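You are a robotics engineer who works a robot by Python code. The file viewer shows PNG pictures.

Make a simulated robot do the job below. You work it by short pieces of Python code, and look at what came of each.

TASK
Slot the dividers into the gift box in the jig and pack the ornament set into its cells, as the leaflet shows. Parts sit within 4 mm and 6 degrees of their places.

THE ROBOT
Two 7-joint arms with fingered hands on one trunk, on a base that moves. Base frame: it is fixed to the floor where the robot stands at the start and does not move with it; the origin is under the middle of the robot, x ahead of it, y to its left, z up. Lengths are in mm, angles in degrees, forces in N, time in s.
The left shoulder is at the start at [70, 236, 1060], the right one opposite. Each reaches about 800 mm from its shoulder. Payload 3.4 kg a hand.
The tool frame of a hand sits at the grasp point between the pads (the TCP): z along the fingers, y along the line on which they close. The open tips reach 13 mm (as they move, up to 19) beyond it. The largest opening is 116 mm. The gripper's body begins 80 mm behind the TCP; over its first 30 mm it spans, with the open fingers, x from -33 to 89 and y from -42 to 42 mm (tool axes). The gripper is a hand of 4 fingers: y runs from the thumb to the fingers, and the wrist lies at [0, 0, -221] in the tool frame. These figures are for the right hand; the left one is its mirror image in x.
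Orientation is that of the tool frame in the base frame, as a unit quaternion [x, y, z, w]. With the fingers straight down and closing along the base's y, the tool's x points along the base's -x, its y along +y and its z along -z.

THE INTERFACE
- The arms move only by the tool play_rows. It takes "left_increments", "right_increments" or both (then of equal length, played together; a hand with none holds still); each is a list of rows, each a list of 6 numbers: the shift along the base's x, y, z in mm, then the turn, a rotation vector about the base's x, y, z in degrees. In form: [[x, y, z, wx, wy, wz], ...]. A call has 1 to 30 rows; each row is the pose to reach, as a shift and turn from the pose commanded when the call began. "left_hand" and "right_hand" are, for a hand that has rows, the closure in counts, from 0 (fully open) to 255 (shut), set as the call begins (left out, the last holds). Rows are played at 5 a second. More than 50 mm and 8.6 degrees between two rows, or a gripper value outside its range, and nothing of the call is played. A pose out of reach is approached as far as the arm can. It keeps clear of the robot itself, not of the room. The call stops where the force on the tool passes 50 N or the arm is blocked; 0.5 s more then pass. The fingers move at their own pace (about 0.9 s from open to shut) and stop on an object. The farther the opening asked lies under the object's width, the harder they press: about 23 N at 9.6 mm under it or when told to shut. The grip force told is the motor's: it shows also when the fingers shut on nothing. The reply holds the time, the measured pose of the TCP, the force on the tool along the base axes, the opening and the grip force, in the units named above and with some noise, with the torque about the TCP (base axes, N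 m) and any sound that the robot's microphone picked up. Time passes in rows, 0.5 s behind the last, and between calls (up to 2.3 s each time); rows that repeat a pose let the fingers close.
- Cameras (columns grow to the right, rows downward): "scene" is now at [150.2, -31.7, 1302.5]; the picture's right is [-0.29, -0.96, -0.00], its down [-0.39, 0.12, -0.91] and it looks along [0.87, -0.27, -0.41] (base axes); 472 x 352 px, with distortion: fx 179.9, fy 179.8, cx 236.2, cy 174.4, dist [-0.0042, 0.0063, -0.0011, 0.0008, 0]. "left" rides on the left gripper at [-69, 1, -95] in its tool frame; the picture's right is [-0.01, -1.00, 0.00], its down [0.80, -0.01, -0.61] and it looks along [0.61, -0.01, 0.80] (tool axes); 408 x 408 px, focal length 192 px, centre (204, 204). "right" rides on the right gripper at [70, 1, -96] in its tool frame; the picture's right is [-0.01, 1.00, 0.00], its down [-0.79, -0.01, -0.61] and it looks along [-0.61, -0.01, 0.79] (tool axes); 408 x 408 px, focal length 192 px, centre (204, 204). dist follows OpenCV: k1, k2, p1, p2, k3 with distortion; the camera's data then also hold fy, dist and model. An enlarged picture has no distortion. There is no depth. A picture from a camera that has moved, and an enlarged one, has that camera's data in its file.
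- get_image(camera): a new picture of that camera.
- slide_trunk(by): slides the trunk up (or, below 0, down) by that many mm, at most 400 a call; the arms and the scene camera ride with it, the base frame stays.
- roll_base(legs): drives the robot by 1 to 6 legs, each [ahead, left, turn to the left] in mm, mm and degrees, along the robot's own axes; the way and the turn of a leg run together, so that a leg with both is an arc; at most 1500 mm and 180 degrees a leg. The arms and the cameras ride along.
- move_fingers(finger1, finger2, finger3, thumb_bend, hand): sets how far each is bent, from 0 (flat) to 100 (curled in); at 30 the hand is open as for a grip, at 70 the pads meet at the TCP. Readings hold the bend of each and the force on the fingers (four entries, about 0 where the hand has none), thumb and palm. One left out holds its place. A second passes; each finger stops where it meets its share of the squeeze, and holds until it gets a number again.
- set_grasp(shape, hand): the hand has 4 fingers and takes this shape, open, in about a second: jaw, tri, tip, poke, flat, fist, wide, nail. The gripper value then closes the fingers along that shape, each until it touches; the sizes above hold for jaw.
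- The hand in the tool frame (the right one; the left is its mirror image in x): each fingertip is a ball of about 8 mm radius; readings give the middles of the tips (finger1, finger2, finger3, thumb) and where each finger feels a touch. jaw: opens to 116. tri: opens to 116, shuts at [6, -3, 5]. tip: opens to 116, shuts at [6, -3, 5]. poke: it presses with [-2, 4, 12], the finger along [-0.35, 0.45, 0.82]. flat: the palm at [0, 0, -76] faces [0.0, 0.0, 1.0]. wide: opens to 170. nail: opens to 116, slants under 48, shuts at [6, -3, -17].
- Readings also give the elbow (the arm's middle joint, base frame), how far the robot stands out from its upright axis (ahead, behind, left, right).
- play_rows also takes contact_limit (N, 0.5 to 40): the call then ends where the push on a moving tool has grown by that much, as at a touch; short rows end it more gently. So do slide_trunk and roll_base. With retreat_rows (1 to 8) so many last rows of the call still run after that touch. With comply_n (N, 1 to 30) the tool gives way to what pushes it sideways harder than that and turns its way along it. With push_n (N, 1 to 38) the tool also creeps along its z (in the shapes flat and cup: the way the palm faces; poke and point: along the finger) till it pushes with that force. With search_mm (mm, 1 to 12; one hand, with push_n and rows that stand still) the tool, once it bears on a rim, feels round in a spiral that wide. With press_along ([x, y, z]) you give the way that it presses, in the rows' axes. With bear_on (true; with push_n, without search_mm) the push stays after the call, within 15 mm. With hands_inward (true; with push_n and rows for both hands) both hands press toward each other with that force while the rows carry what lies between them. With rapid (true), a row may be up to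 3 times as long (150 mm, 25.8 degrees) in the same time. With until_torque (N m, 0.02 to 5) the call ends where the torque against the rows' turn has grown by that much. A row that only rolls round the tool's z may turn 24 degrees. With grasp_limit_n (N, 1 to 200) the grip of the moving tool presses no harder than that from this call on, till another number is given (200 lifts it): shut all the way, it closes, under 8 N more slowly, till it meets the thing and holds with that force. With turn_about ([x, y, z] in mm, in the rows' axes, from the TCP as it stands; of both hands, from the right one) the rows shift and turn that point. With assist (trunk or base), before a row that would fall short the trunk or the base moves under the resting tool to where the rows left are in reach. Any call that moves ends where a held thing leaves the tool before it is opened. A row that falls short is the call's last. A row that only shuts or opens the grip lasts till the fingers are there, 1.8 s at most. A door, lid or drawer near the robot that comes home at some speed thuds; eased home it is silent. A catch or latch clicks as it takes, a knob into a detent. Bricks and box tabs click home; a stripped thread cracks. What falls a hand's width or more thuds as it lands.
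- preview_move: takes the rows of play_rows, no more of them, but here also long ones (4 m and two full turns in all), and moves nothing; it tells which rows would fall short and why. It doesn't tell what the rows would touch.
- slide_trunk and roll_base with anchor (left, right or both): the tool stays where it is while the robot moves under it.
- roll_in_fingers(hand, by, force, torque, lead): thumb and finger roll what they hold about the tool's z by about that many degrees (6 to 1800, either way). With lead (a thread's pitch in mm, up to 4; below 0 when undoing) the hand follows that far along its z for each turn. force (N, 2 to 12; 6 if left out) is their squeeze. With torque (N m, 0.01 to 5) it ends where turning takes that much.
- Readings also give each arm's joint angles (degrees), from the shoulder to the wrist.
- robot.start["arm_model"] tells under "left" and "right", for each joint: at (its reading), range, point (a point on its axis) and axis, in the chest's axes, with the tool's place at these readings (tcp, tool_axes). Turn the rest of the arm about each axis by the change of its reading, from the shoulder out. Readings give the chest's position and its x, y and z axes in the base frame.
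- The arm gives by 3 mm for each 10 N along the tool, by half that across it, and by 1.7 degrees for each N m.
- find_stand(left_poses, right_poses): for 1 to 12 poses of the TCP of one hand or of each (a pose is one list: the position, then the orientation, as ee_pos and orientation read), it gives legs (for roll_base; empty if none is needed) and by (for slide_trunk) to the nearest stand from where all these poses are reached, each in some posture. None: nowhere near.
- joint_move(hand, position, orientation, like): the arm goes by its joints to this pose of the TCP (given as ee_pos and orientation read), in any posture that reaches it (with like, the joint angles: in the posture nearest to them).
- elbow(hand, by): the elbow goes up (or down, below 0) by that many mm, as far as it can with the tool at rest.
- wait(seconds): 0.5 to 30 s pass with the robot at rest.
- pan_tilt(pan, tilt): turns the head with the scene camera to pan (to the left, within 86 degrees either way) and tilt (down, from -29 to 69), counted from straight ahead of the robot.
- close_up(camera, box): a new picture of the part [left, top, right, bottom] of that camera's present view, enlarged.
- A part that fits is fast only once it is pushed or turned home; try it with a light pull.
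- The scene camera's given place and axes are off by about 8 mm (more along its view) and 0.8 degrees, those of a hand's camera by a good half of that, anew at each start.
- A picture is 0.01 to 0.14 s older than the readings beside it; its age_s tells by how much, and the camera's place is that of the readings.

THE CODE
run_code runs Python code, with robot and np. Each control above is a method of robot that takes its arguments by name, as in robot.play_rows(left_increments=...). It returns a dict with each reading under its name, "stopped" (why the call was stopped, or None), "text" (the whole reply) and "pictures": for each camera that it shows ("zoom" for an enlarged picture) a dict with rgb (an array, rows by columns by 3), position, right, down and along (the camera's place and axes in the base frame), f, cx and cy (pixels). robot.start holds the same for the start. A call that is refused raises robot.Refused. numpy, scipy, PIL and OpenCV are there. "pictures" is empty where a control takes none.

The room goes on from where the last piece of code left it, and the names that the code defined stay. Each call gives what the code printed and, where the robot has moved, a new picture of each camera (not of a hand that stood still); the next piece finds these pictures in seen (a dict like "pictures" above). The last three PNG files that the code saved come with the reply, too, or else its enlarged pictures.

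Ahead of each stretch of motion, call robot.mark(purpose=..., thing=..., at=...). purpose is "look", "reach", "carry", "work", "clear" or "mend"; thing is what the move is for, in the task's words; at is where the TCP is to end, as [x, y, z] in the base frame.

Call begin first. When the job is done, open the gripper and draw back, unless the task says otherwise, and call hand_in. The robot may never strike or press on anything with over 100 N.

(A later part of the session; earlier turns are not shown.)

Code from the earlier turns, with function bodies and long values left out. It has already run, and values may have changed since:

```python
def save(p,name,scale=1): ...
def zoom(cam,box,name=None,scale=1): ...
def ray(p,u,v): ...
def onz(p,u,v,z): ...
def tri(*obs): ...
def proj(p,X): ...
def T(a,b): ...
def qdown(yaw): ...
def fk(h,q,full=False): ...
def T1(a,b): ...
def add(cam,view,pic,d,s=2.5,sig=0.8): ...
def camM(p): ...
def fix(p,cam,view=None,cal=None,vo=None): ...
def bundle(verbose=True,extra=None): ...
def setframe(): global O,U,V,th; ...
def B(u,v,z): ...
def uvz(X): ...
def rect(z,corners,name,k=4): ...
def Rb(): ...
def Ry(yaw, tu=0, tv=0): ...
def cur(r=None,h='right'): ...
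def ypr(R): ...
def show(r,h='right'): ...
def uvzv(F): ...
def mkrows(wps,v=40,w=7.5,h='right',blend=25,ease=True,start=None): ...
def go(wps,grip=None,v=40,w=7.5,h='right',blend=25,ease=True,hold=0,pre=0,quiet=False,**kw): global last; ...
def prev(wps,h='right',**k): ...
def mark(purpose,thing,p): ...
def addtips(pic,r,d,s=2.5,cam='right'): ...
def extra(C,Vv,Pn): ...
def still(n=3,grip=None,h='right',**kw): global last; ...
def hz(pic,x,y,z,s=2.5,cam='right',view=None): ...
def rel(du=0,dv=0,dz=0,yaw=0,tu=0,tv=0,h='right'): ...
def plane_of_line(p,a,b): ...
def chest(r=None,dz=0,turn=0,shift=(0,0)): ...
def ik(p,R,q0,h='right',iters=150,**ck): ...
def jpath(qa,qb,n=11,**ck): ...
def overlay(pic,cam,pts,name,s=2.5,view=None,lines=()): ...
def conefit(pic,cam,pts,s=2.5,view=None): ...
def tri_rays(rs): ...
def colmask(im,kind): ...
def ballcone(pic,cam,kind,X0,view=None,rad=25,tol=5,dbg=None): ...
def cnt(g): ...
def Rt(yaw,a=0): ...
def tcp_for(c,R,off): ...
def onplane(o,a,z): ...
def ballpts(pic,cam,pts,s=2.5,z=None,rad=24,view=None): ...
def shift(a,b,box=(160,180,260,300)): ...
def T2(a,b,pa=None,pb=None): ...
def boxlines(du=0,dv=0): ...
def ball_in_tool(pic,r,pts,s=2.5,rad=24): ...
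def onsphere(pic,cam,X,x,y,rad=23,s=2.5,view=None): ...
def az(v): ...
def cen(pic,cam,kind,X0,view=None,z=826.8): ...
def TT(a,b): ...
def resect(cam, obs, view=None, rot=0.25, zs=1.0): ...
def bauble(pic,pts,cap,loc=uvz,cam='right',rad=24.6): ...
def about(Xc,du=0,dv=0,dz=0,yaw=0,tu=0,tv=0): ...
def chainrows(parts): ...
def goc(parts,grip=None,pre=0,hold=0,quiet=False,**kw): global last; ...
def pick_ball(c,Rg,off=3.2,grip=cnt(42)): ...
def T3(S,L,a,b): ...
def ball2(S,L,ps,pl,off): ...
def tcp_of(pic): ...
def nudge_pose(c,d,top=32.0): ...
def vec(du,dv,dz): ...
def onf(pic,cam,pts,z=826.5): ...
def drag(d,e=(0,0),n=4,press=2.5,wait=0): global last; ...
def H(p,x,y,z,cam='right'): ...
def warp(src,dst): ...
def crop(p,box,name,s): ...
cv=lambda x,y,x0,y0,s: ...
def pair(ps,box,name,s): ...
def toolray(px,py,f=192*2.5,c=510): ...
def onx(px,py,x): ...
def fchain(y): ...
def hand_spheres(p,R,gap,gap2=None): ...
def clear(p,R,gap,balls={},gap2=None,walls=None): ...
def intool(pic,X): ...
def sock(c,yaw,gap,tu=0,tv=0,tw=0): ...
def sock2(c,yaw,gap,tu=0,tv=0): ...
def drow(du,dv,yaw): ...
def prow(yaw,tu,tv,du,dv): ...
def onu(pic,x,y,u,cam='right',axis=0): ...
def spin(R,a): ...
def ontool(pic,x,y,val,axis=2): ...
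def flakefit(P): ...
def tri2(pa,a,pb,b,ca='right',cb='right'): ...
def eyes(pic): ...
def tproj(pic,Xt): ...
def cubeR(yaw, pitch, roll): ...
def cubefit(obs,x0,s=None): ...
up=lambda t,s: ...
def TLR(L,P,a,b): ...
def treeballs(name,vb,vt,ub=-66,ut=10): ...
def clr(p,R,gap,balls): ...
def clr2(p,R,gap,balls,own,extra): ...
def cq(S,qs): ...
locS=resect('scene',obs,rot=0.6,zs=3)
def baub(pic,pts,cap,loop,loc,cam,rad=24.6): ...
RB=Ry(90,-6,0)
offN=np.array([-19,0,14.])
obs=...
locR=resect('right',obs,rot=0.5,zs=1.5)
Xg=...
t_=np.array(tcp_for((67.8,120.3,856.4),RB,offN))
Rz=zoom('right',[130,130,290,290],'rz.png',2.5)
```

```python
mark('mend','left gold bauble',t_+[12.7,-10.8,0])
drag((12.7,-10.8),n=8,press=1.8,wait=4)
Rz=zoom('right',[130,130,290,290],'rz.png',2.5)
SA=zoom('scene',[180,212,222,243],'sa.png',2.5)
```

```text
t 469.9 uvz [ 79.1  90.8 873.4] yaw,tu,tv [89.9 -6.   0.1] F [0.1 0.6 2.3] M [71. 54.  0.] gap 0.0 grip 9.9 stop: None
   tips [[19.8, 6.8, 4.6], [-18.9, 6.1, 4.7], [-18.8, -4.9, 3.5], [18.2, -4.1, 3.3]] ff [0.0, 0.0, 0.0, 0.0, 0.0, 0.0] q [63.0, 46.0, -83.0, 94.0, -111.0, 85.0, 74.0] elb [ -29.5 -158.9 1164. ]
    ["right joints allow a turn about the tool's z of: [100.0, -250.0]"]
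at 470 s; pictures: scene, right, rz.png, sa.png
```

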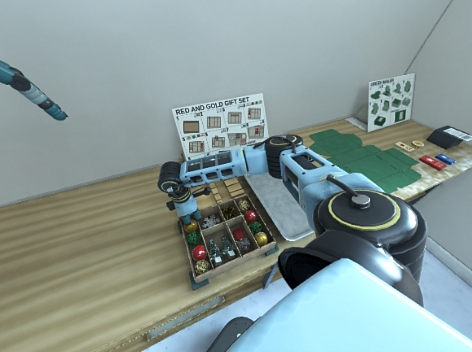

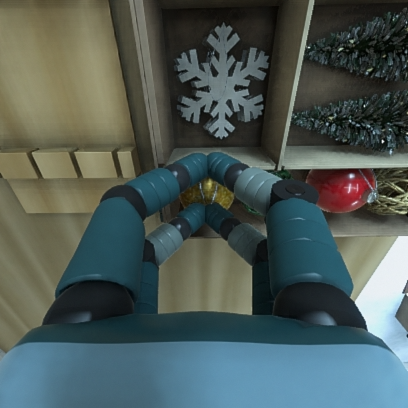

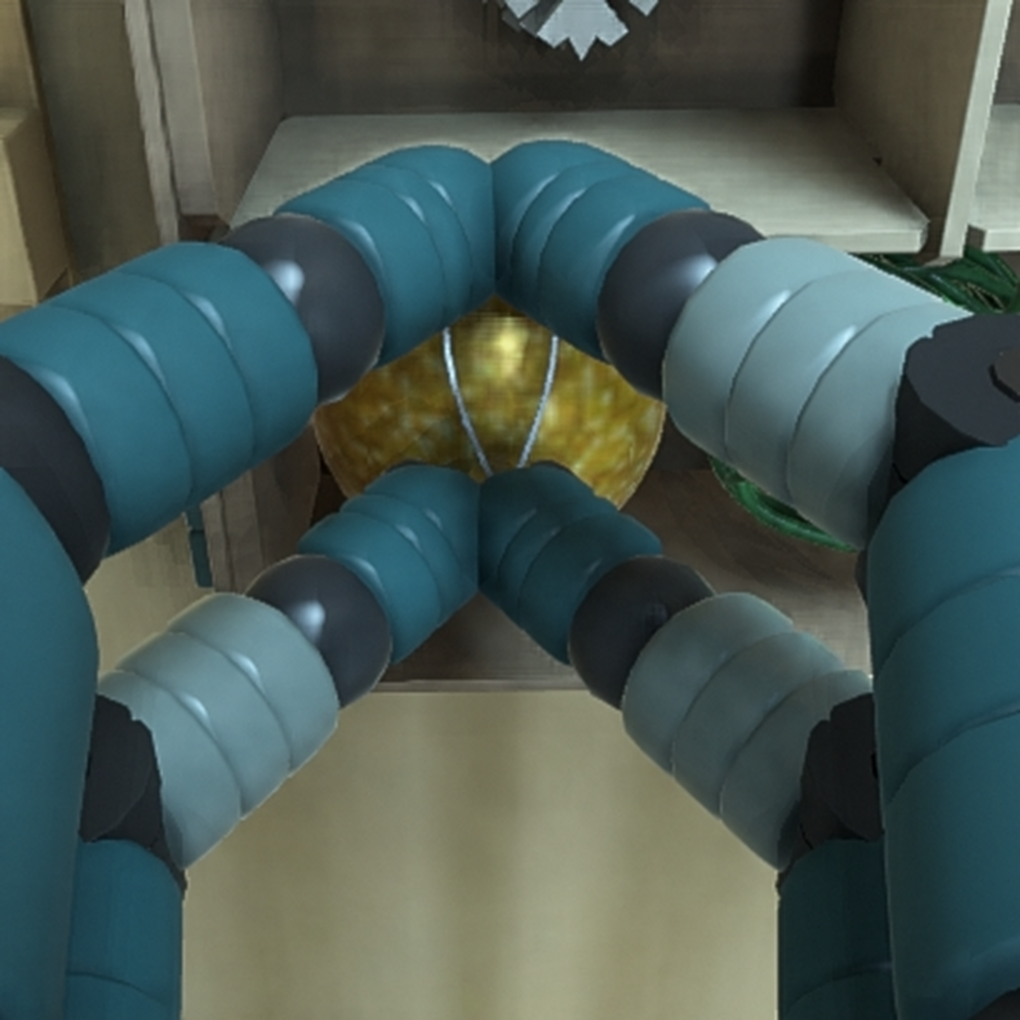

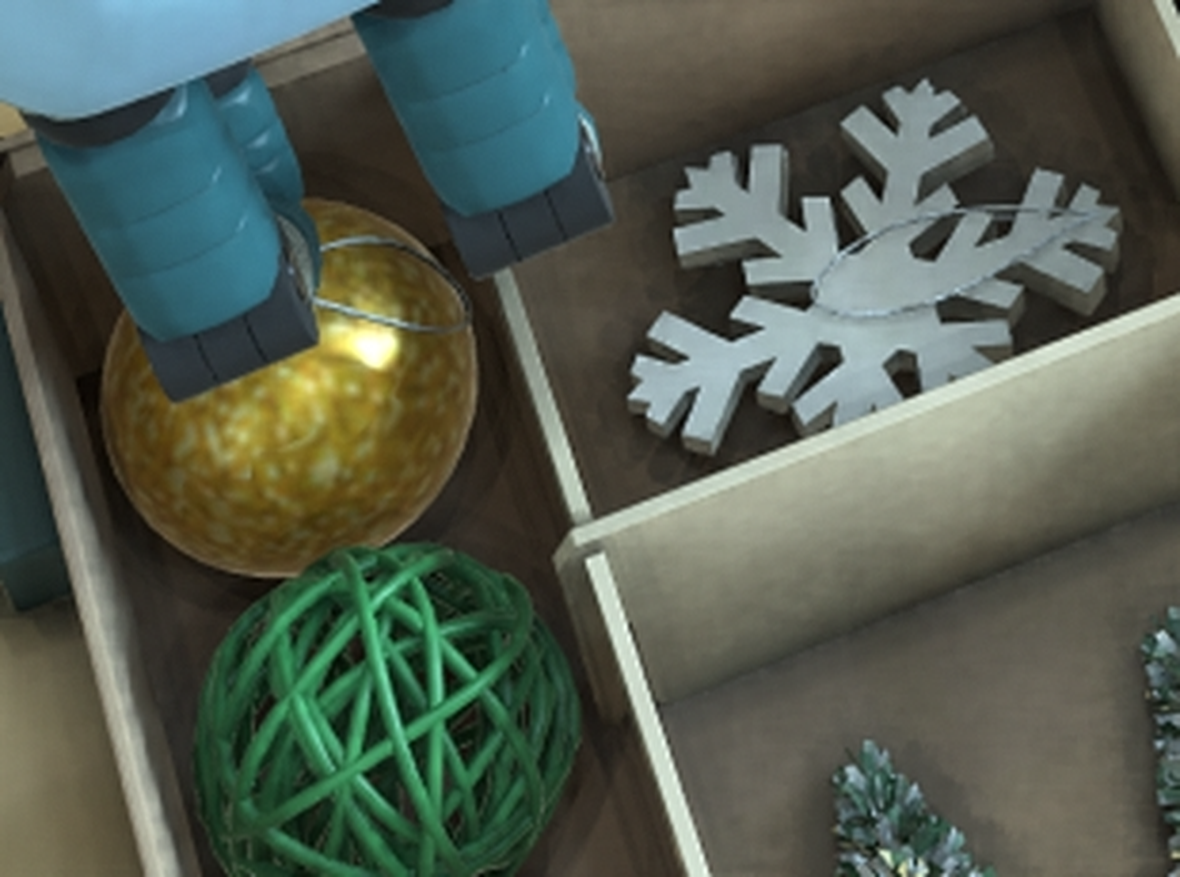

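```python
baub(SA,[(102,400),(112,340),(320,199),(390,219),(450,275),(478,365),(460,455),(415,520),(270,578),(195,558),(135,505),(108,450)],None,(395,283),locS,'scene');
```

```text
free [ 78.7 110.4 828.6] floor [ 79.1 110.4] r 24.6
at 470 s; pictures: none, as the robot has not moved
```

```python
drag((2.3,-2.3),n=3,press=1.8)
SA=zoom('scene',[180,212,222,243],'sa.png',2.5)
```

```text
t 470.9 uvz [ 82.3  88.7 873.6] yaw,tu,tv [89.9 -6.   0.1] F [0.9 0.5 3.4] M [ 22.  45. -30.] gap 0.0 grip 10.1 stop: None
   tips [[19.8, 6.8, 4.6], [-18.9, 6.1, 4.7], [-18.8, -4.9, 3.5], [18.2, -4.1, 3.3]] ff [0.0, 0.1, 0.0, 0.0, 0.1, 0.0] q [64.0, 46.0, -83.0, 94.0, -111.0, 85.0, 74.0] elb [ -30.6 -164.3 1161.2]
    ["right joints allow a turn about the tool's z of: [100.0, -240.0]"]
at 471 s; pictures: scene, sa.png
```

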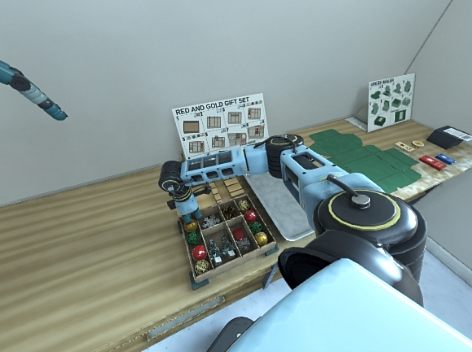

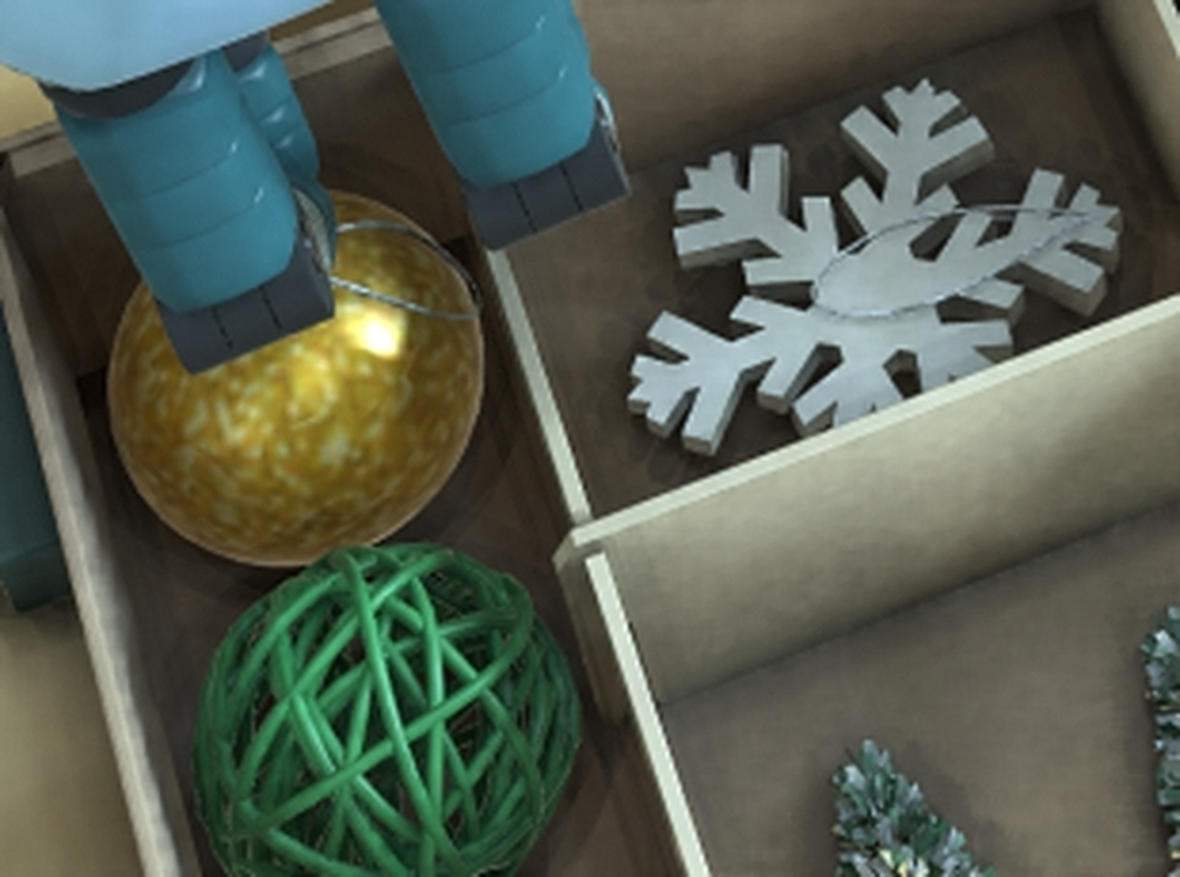

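```python
baub(SA,[(108,390),(118,330),(340,191),(397,209),(456,265),(484,355),(466,445),(421,510),(276,568),(201,548),(141,495),(114,440)],None,None,locS,'scene');
p0=uvz(cur()[0]); t_=np.array(tcp_for((-41,104.3,856.4),RB,offN))
go([((p0[0]-0.8,p0[1],p0[2]+5),RB)],v=2,ease=False,quiet=True) if False else None
mark('mend','left red bauble',t_)
rows=[vec(0,0,1.5),vec(0,0,4)]
pc=cur()[0]
rest=mkrows([((p0[0]-4,p0[1],892),RB),((t_[0]+10,t_[1],894),RB),((t_[0],t_[1],890),RB)],v=20,blend=10,start=(pc+np.array(vec(0,0,4)[:3]),cur()[1]))
rows+= [list(np.array(r_)+np.array(vec(0,0,4))) for r_ in rest]
last=robot.play_rows(right_increments=[[float(x) for x in r_] for r_ in rows]); show(last)
Rz=zoom('right',[130,130,290,290],'rz.png',2.5)
SA=zoom('scene',[180,212,222,243],'sa.png',2.5)
P1=robot.get_image(camera='right')['pictures']['right']; save(P1,'r1.png',2.5)
```

```text
free [ 79.  109.3 830. ] floor [ 80.2 109.3] r 24.7
t 473.6 uvz [-41.2  87.3 889.8] yaw,tu,tv [90.  -5.9 -0.2] F [-0.3  0.6 -0.2] M [-18. -14. -10.] gap 0.0 grip 9.6 stop: None
   tips [[19.8, 6.8, 4.6], [-18.9, 6.1, 4.7], [-18.8, -4.9, 3.5], [18.2, -4.1, 3.3]] ff [0.1, 0.1, 0.1, 0.1, 0.0, 0.1] q [59.0, 52.0, -85.0, 122.0, -116.0, 90.0, 95.0] elb [ -45.2 -189.8 1154.3]
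    ["right joints allow a turn about the tool's z of: [80.0, -270.0]"]
at 474 s; pictures: scene, right, rz.png, sa.png, r1.png
```

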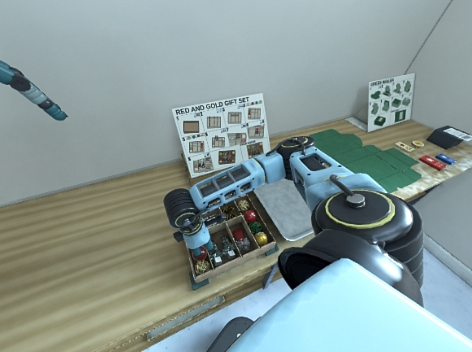

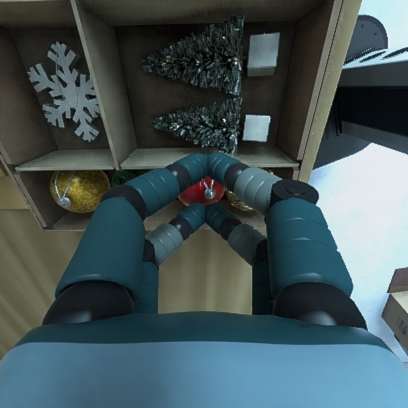

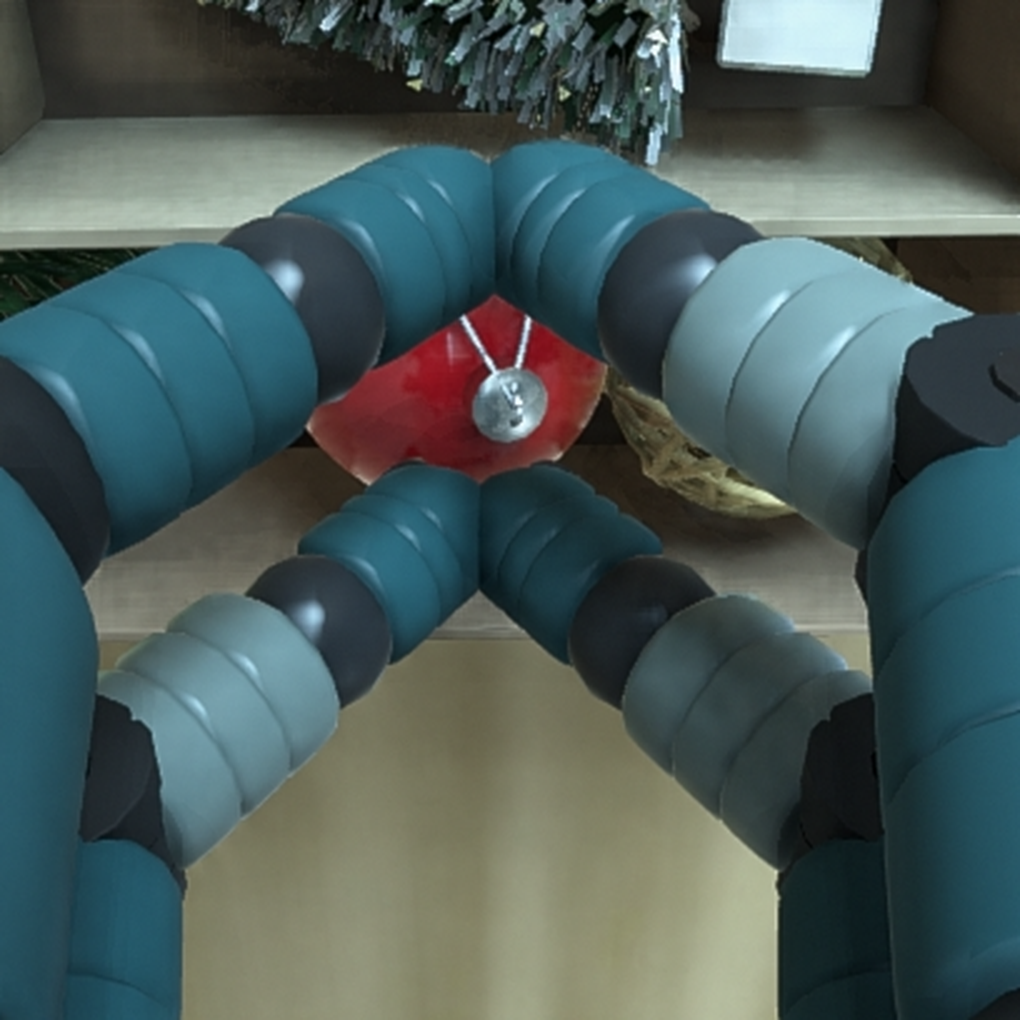

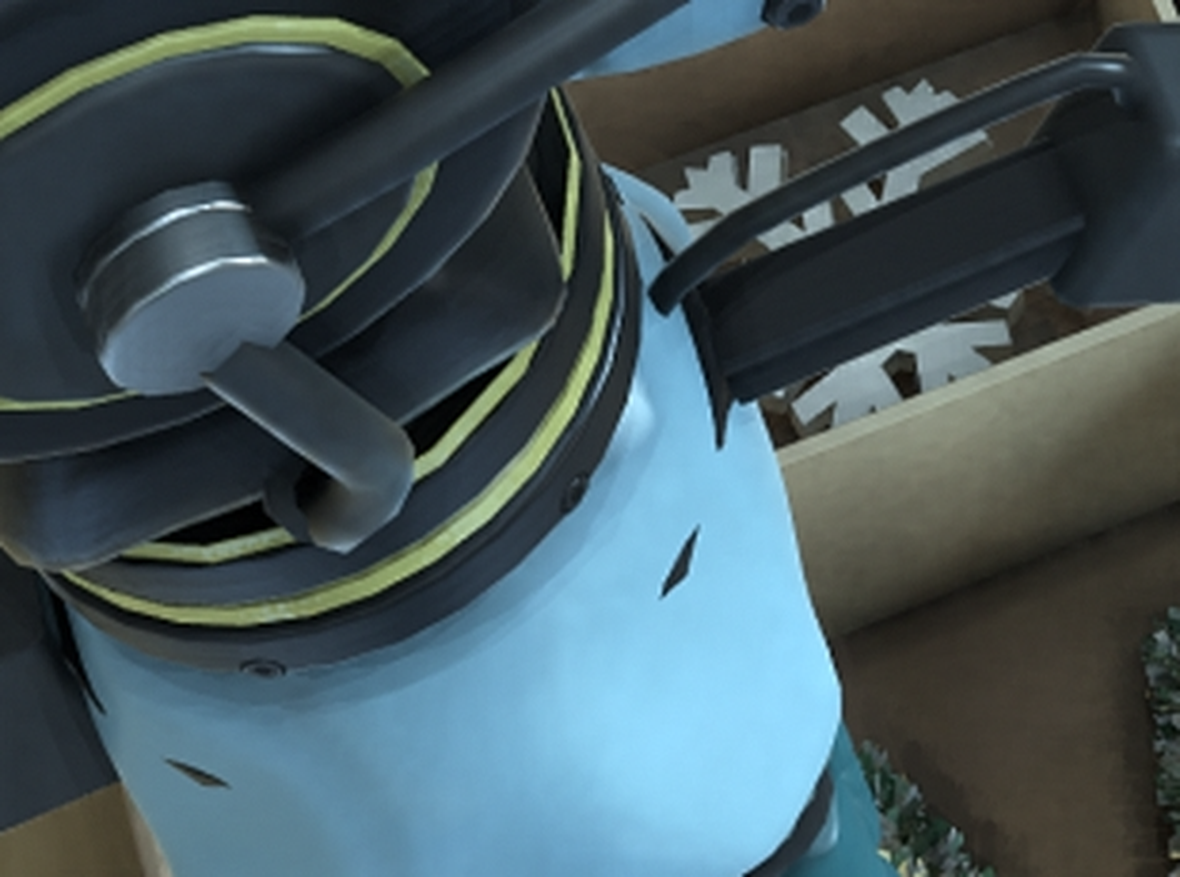

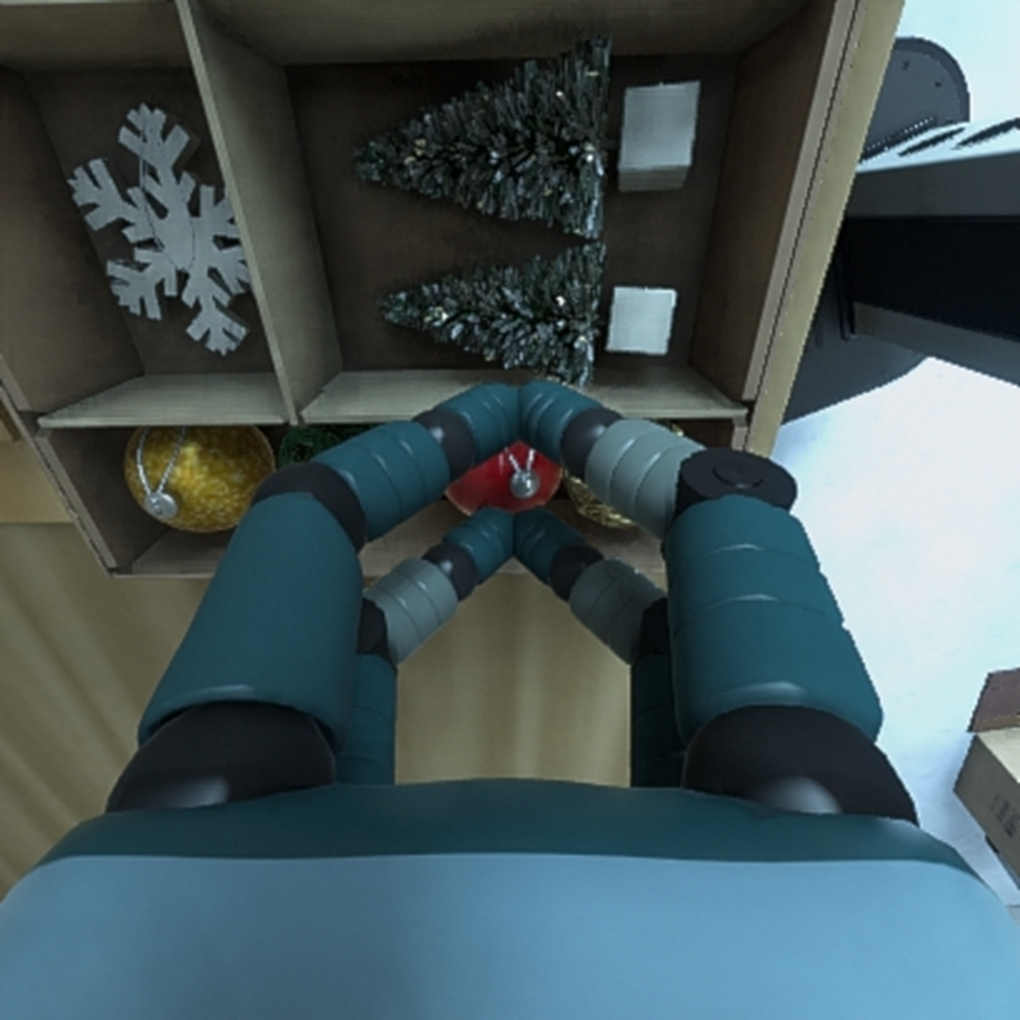

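```python
Rg=zoom('right',[10,140,130,260],'rg.png',2.5)
Lg=zoom('left',[245,85,305,145],'lg.png',2.5)
print('cap red',H(Rz,509,404,855.3)); p,R=cur(); print('pair',uvz(p+R.apply(offN)))
```

```text
cap red [-44.3 101.5 855.3]
pair [-41.1 104.7 873.9]
at 474 s; pictures: rg.png, lg.png
```

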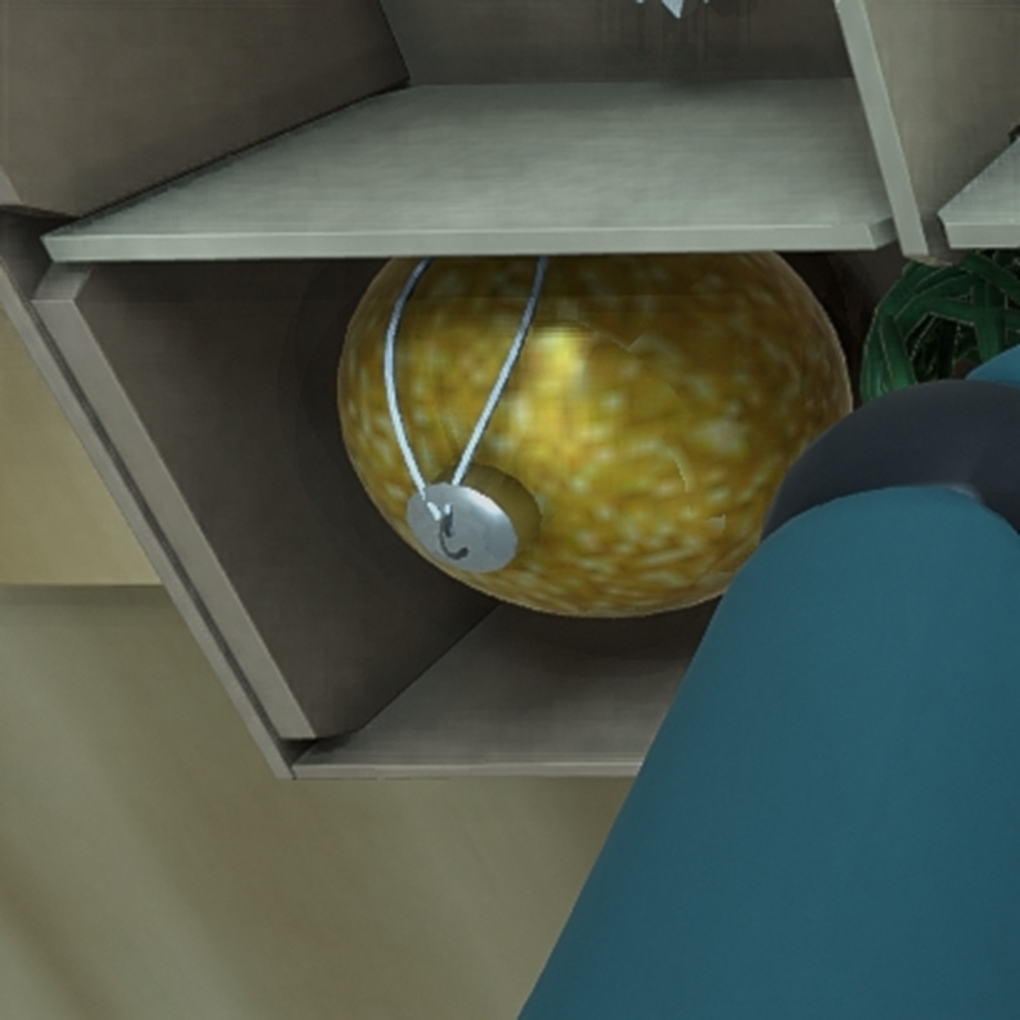

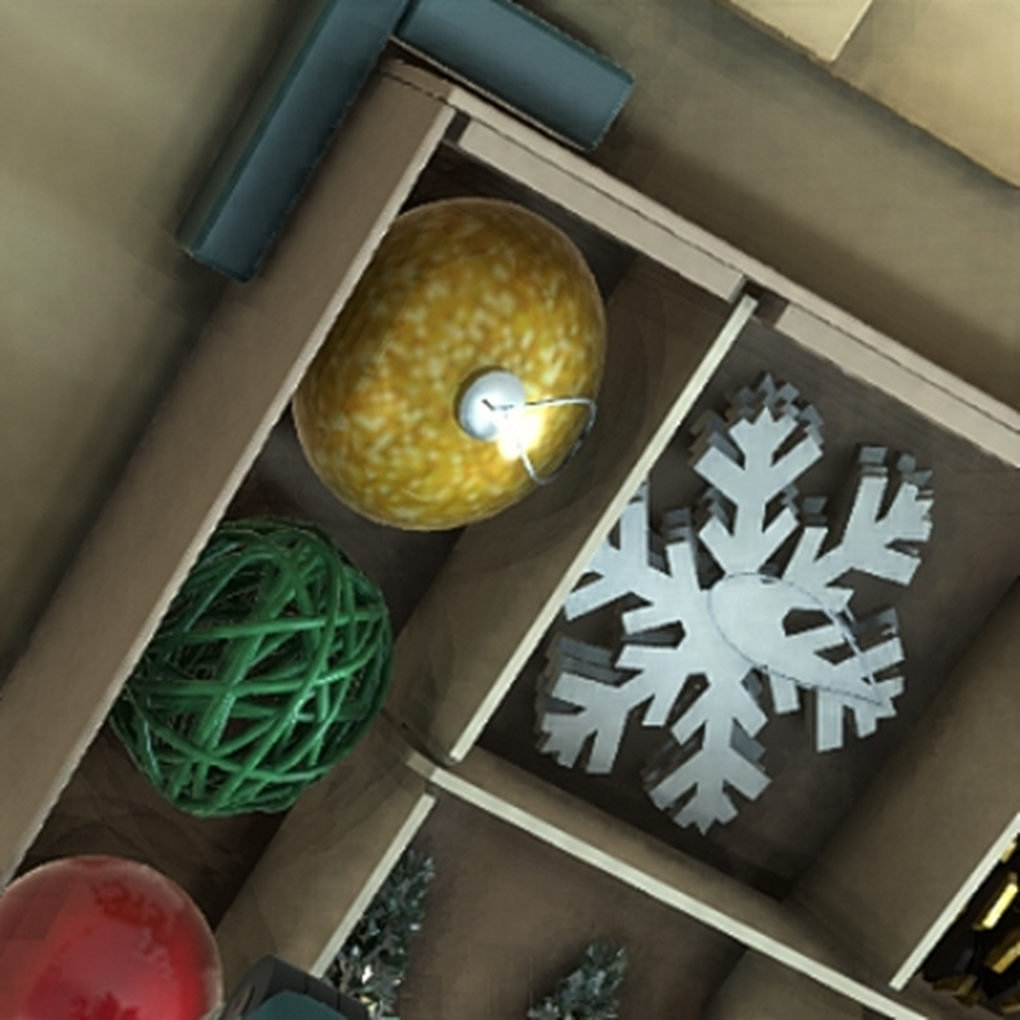

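```python
obs=[(Rg,55,250,(None,80.7,853.8)),(Rg,870,237,(None,80.7,853.8)),(Rz,10,241,(None,80.7,853.8)),(Rz,1010,225,(None,80.7,853.8)),(Rg,850,5,(29.3,None,853.8)),(Rg,914,252,(29.3,None,853.8)),
(Rg,75,301,(107.2,None,854.2)),(Rg,316,737,(107.2,None,854.2)),(Rg,320,779,(None,141.5,855.2)),(Rg,630,776,(None,141.5,855.2)),(Rz,500,638,(None,141.5,855.2)),(P1,746,398,(-107.2,None,854.2)),(P1,838,5,(-107.2,None,854.2))]
locR=resect('right',obs,rot=0.5,zs=1.5)
baub(Rg,[(338,395),(350,320),(388,262),(775,254),(825,315),(852,395),(700,603),(610,617),(520,603),(420,553),(362,480)],(461,527),(463,310),locR,'right')
print('red cap in box',locR(B(*H(Rz,509,404,855.3))))
baub(Rz,[(307,427),(330,457),(362,482),(560,458),(590,417),(605,370)],(509,404),None,locR,'right')
obs=[(Lg,750,300,(None,80.7,853.8)),(Lg,456,757,(None,80.7,853.8)),(Lg,428,798,(None,80.7,853.8)),(Lg,318,972,(None,80.7,853.8)),(Lg,440,777,(29.3,None,853.8)),(Lg,880,1010,(29.3,None,853.8)),(Lg,898,985,(None,-13.7,853.8)),(Lg,1015,822,(None,-13.7,853.8)),(Lg,458,145,(107.2,None,854.2)),(Lg,731,301,(107.2,None,854.2)),(Lg,1015,467,(107.2,None,854.2))]
locL=resect('left',obs,rot=0.6,zs=2)
baub(Lg,[(400,215),(470,197),(540,213),(590,265),(606,335),(590,405),(500,512),(430,530),(360,513),(310,465),(293,400)],(497,402),(550,430),locL,'left');
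```

```text
box offset [-1.69, -2.32, 1.8, 0.11, -0.24, 0.39] rms 0.74
free [ 82.  110.5 825.6] floor [ 80.4 109.4] r 24.3 | lean +u -1.1 +v -0.5 | loop yaw -7.3 (polar 45)
red cap in box [-41.9 104.1 853.5]
free [-32.8 110.  823.1] floor [-33.  107.7] r 23.9 | lean +u -18.6 +v -7.9
box offset [0.28, 2.74, 2.42, 0.27, 0.27, 0.38] rms 1.05
free [ 80.7 108.4 826.4] floor [ 80.8 109. ] r 24.5 | lean +u -0.4 +v -0.3 | loop yaw 0.6 (polar 24)
at 474 s; pictures: none, as the robot has not moved
```

```python
p0=uvz(cur()[0])
mark('mend','left red bauble',(p0[0]+16,p0[1]+5.6,873))
go([((p0[0]-0.7,p0[1]-0.7,876),RB)],v=5,contact_limit=1.2,quiet=True)
drag((15.5,5.4),n=8,press=1.8,wait=4)
Rz=zoom('right',[130,130,290,290],'rz.png',2.5)
SBb=zoom('scene',[182,238,224,278],'sb.png',2.5)
Lg=zoom('left',[225,120,285,180],'lg.png',2.5)
```

```text
t 477.8 uvz [-26.7  91.  873.7] yaw,tu,tv [89.9 -5.9  0. ] F [0.7 0.1 2. ] M [ 14.  33. -50.] gap 0.0 grip 10.0 stop: None
   tips [[19.8, 6.8, 4.6], [-18.9, 6.1, 4.7], [-18.8, -4.9, 3.5], [18.2, -4.1, 3.3]] ff [0.0, 0.1, 0.0, 0.0, 0.0, 0.0] q [58.0, 50.0, -85.0, 117.0, -117.0, 88.0, 92.0] elb [ -42.8 -185.2 1149.7]
    ["right joints allow a turn about the tool's z of: [100.0, -270.0]"]
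at 478 s; pictures: scene, right, rz.png, sb.png, lg.png
```

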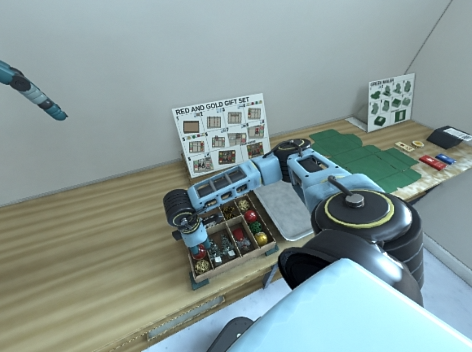

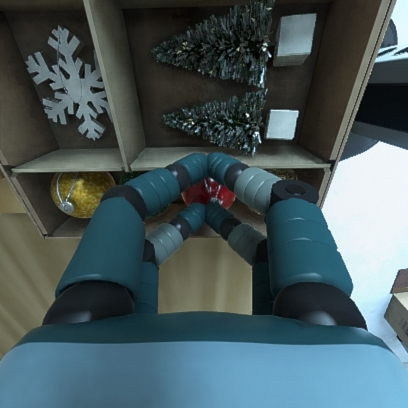

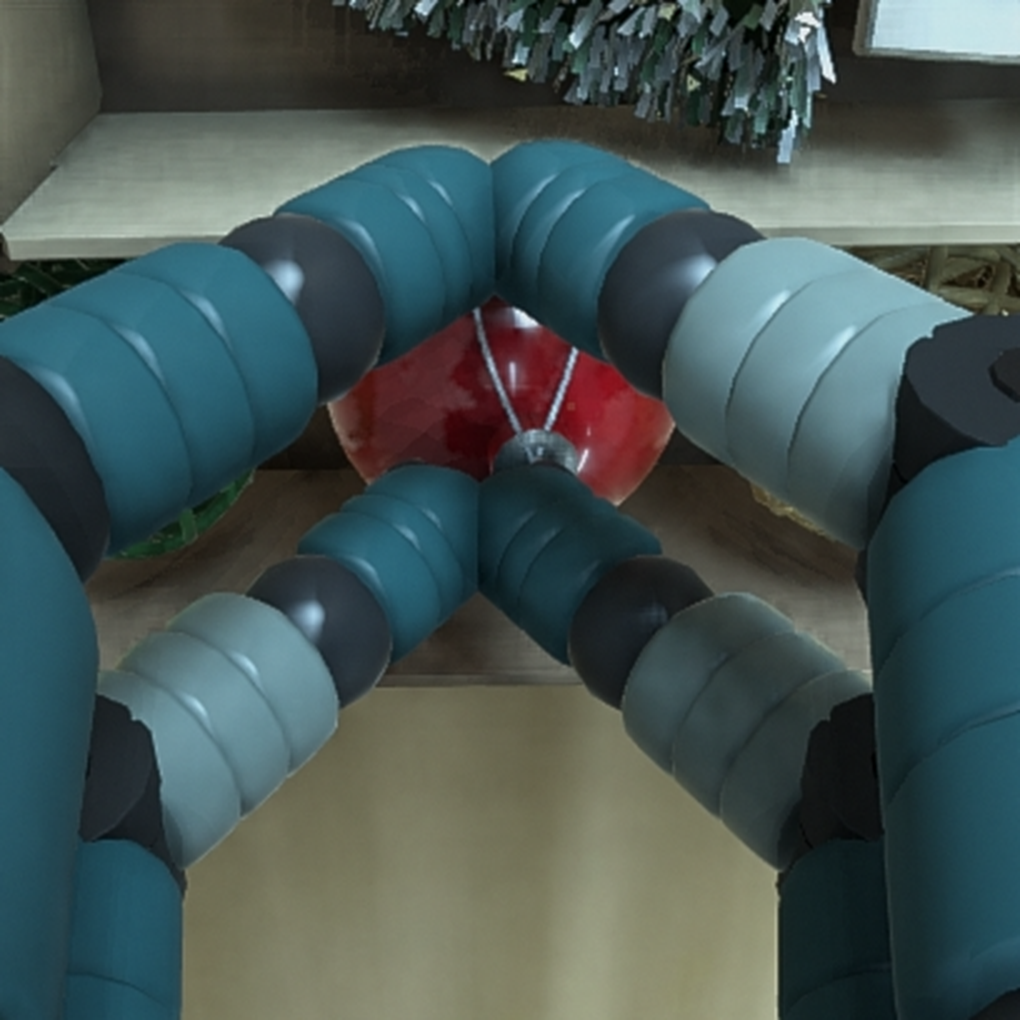

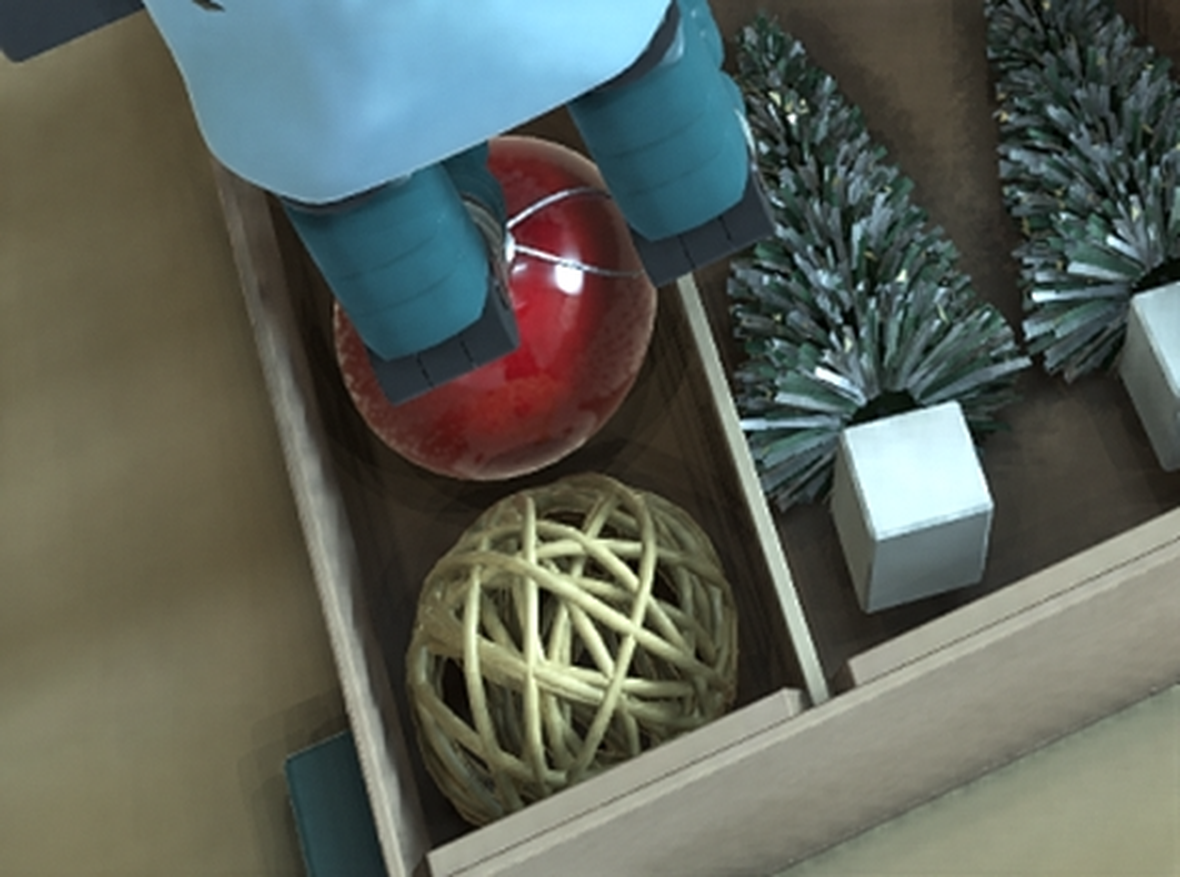

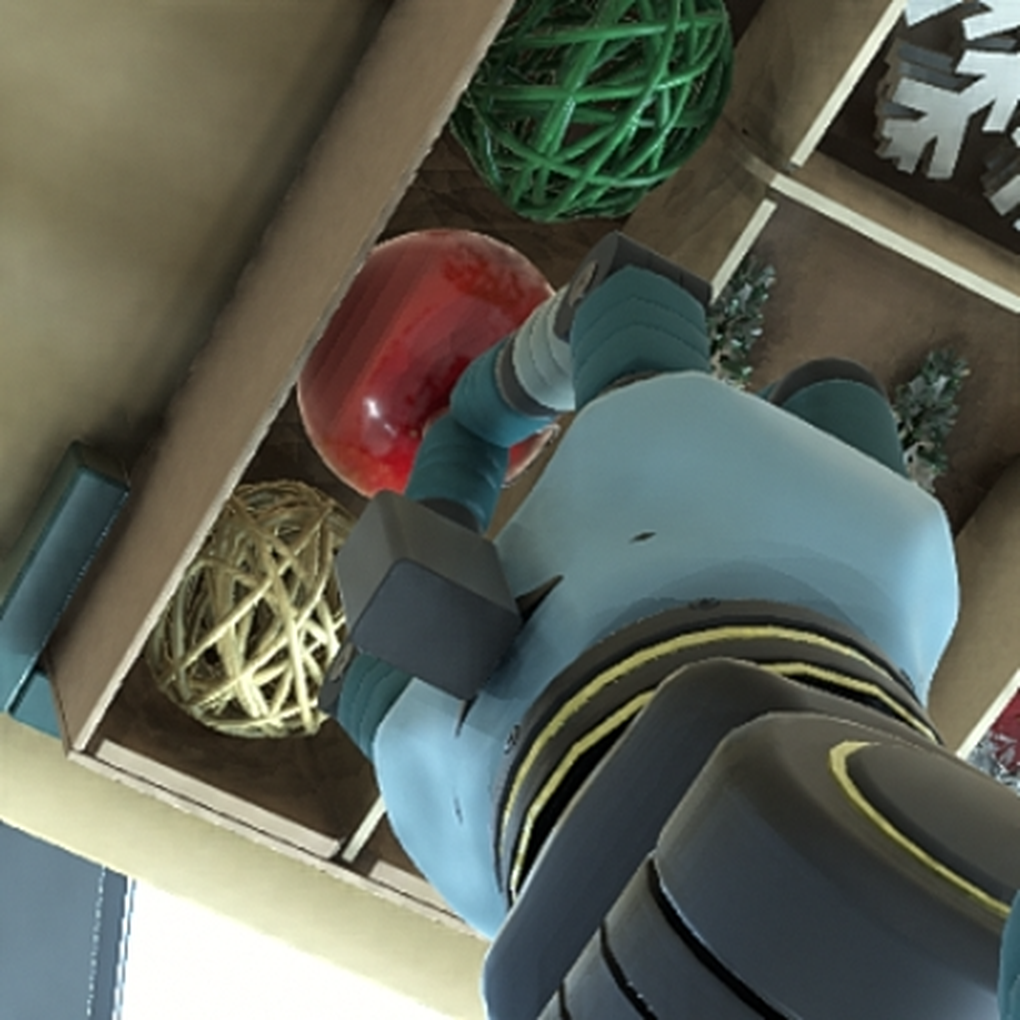

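```python
baub(SBb,[(333,320),(342,372),(380,436),(440,473),(490,480),(560,460),(620,405),(650,340),(657,295),(590,163),(550,141),(505,135)],None,None,locS,'scene');
baub(Rz,[(329,405),(345,450),(368,484),(618,505),(655,465),(674,425)],(537,470),None,uvz,'right');
```

```text
free [-29.5 108.1 830.3] floor [-28.5 108.2] r 24.7
free [-28.5 108.4 826.1] floor [-28.5 107.5] r 24.3 | lean +u -7.0 +v -1.4
at 478 s; pictures: none, as the robot has not moved
```

```python
drag((4.8,1.5),n=4,press=2.0)
Rz=zoom('right',[130,130,290,290],'rz.png',2.5)
SBb=zoom('scene',[182,238,224,278],'sb.png',2.5)
```

```text
t 479.1 uvz [-20.8  93.4 872.8] yaw,tu,tv [89.9 -5.9  0. ] F [-0.2 -0.   3. ] M [22. 45. 10.] gap 0.0 grip 10.2 stop: None
   tips [[19.8, 6.8, 4.6], [-18.9, 6.1, 4.7], [-18.8, -4.9, 3.5], [18.2, -4.1, 3.3]] ff [0.0, 0.0, 0.0, 0.0, 0.0, 0.1] q [59.0, 50.0, -85.0, 116.0, -117.0, 88.0, 92.0] elb [ -45.8 -183.1 1152.3]
    ["right joints allow a turn about the tool's z of: [100.0, -270.0]"]
at 479 s; pictures: scene, right, rz.png, sb.png
```

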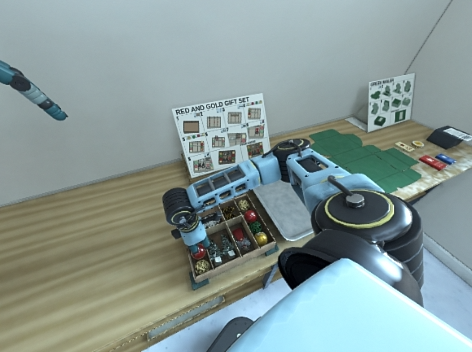

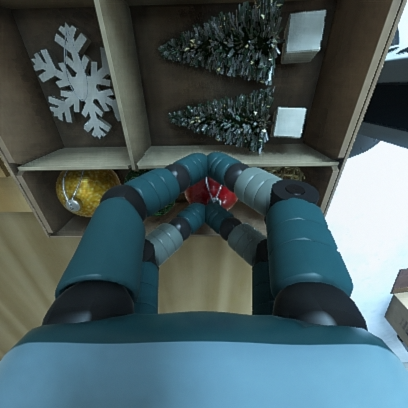

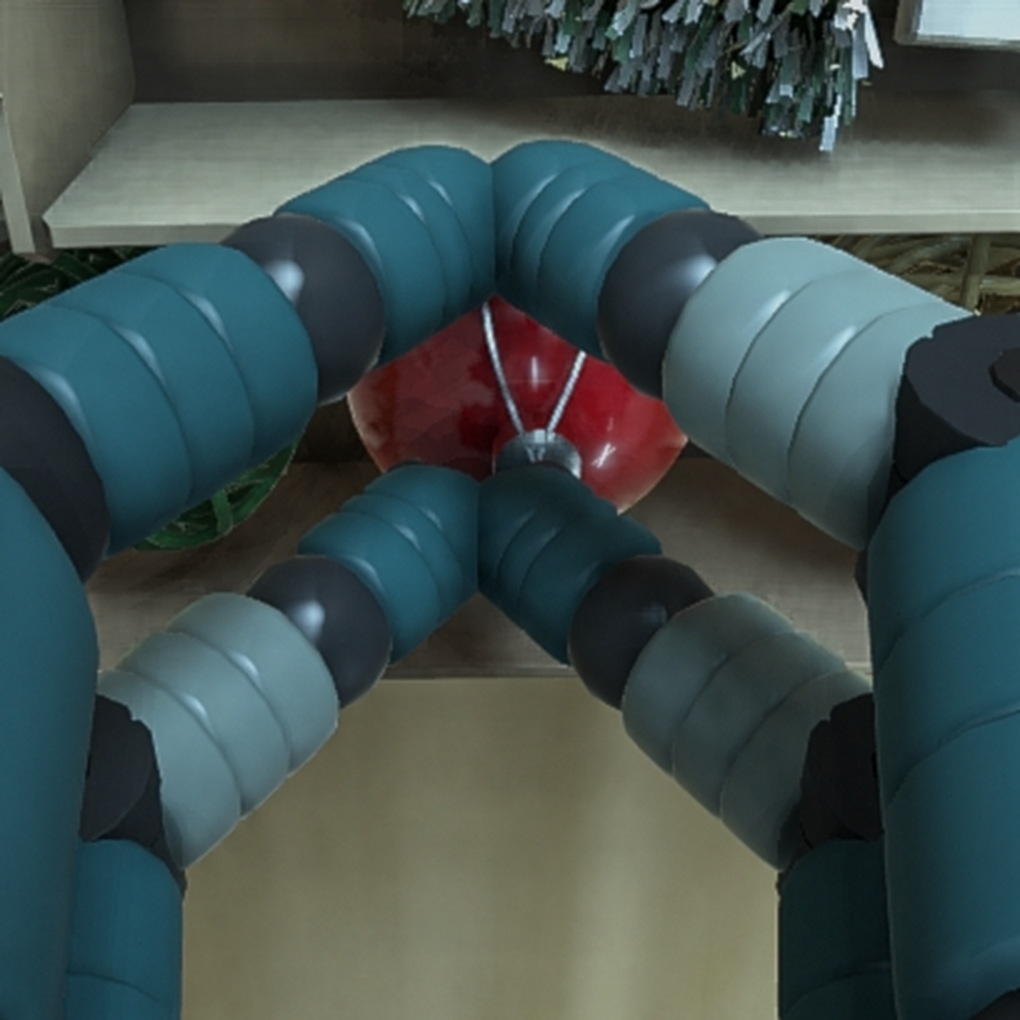

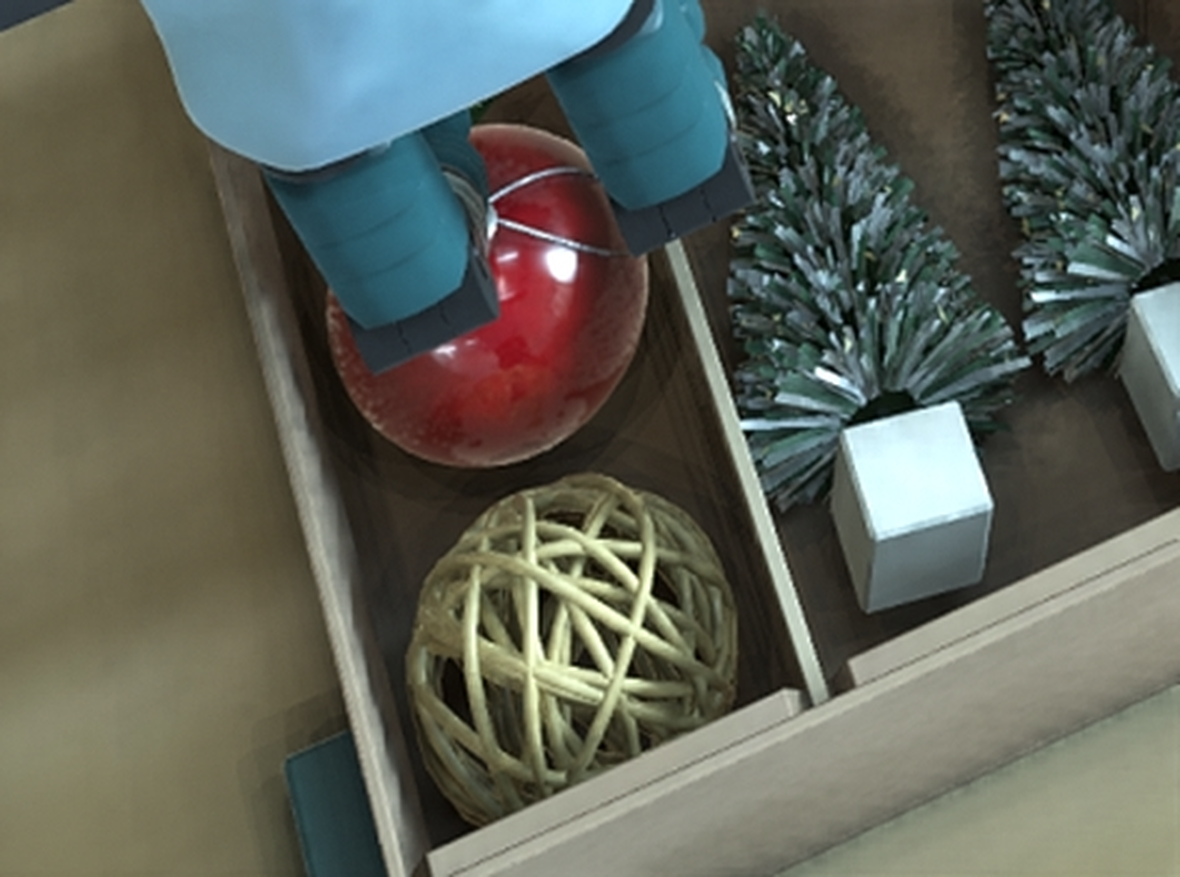

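```python
baub(SBb,[(326,310),(335,360),(373,424),(432,460),(482,467),(552,448),(612,393),(642,328),(649,283),(582,150),(542,129),(497,123)],None,None,locS,'scene');
baub(Rz,[(348,397),(360,437),(383,470),(620,512),(660,480),(688,440)],(539,470),None,uvz,'right');
```

```text
free [-27.3 108.7 830.7] floor [-26.1 108.8] r 24.7
free [-26.8 106.2 827.6] floor [-26.8 106.1] r 24.6 | lean +u -1.6 +v 1.1
at 479 s; pictures: none, as the robot has not moved
```

```python
def liftgo(wps,v=22,blend=12,**kw):
    global last
    pc,Rc=cur(); d=np.array(vec(0,0,4))
    rows=[vec(0,0,1.5),list(d)]+[list(np.array(r_)+d) for r_ in mkrows(wps,v=v,blend=blend,start=(pc+d[:3],Rc))]
    last=robot.play_rows(right_increments=[[float(x) for x in r_] for r_ in rows],**kw); show(last)
p0=uvz(cur()[0]); t_=np.array(tcp_for((19,-118.5,856.4),RB,offN)); print(t_)
mark('mend','right red bauble',t_)
wp=[((p0[0]+1,p0[1]-5,894),RB),((t_[0]-3,t_[1]+15,896),RB),((t_[0],t_[1],890),RB)]
prev(wp,v=25)
liftgo(wp,v=25)
Rz=zoom('right',[130,130,290,290],'rz.png',2.5)
SA=zoom('scene',[180,212,222,243],'sa.png',2.5)
SBb=zoom('scene',[182,238,224,278],'sb.png',2.5)
```

```text
[  19.  -135.9  872.3]
every row is in reach
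right fingertips at the last pose, as now bent (base frame): [[889.0, -380.0, 887.0], [897.0, -343.0, 884.0], [908.0, -345.0, 884.0], [900.0, -381.0, 888.0]]
t 482.4 uvz [  19.9 -135.9  890.3] yaw,tu,tv [90.  -5.9 -0.2] F [-0.1 -0.4 -0.4] M [-23.  16.   0.] gap 0.0 grip 10.4 stop: None
   tips [[19.8, 6.8, 4.6], [-18.9, 6.1, 4.7], [-18.8, -4.9, 3.5], [18.2, -4.1, 3.3]] ff [0.0, 0.1, 0.1, 0.1, 0.1, 0.0] q [53.0, 94.0, -82.0, 123.0, -109.0, 69.0, 59.0] elb [-155.4 -326.7 1252.5]
    ["right joints allow a turn about the tool's z of: [110.0, -230.0]"]
at 482 s; pictures: scene, right, rz.png, sa.png, sb.png
```

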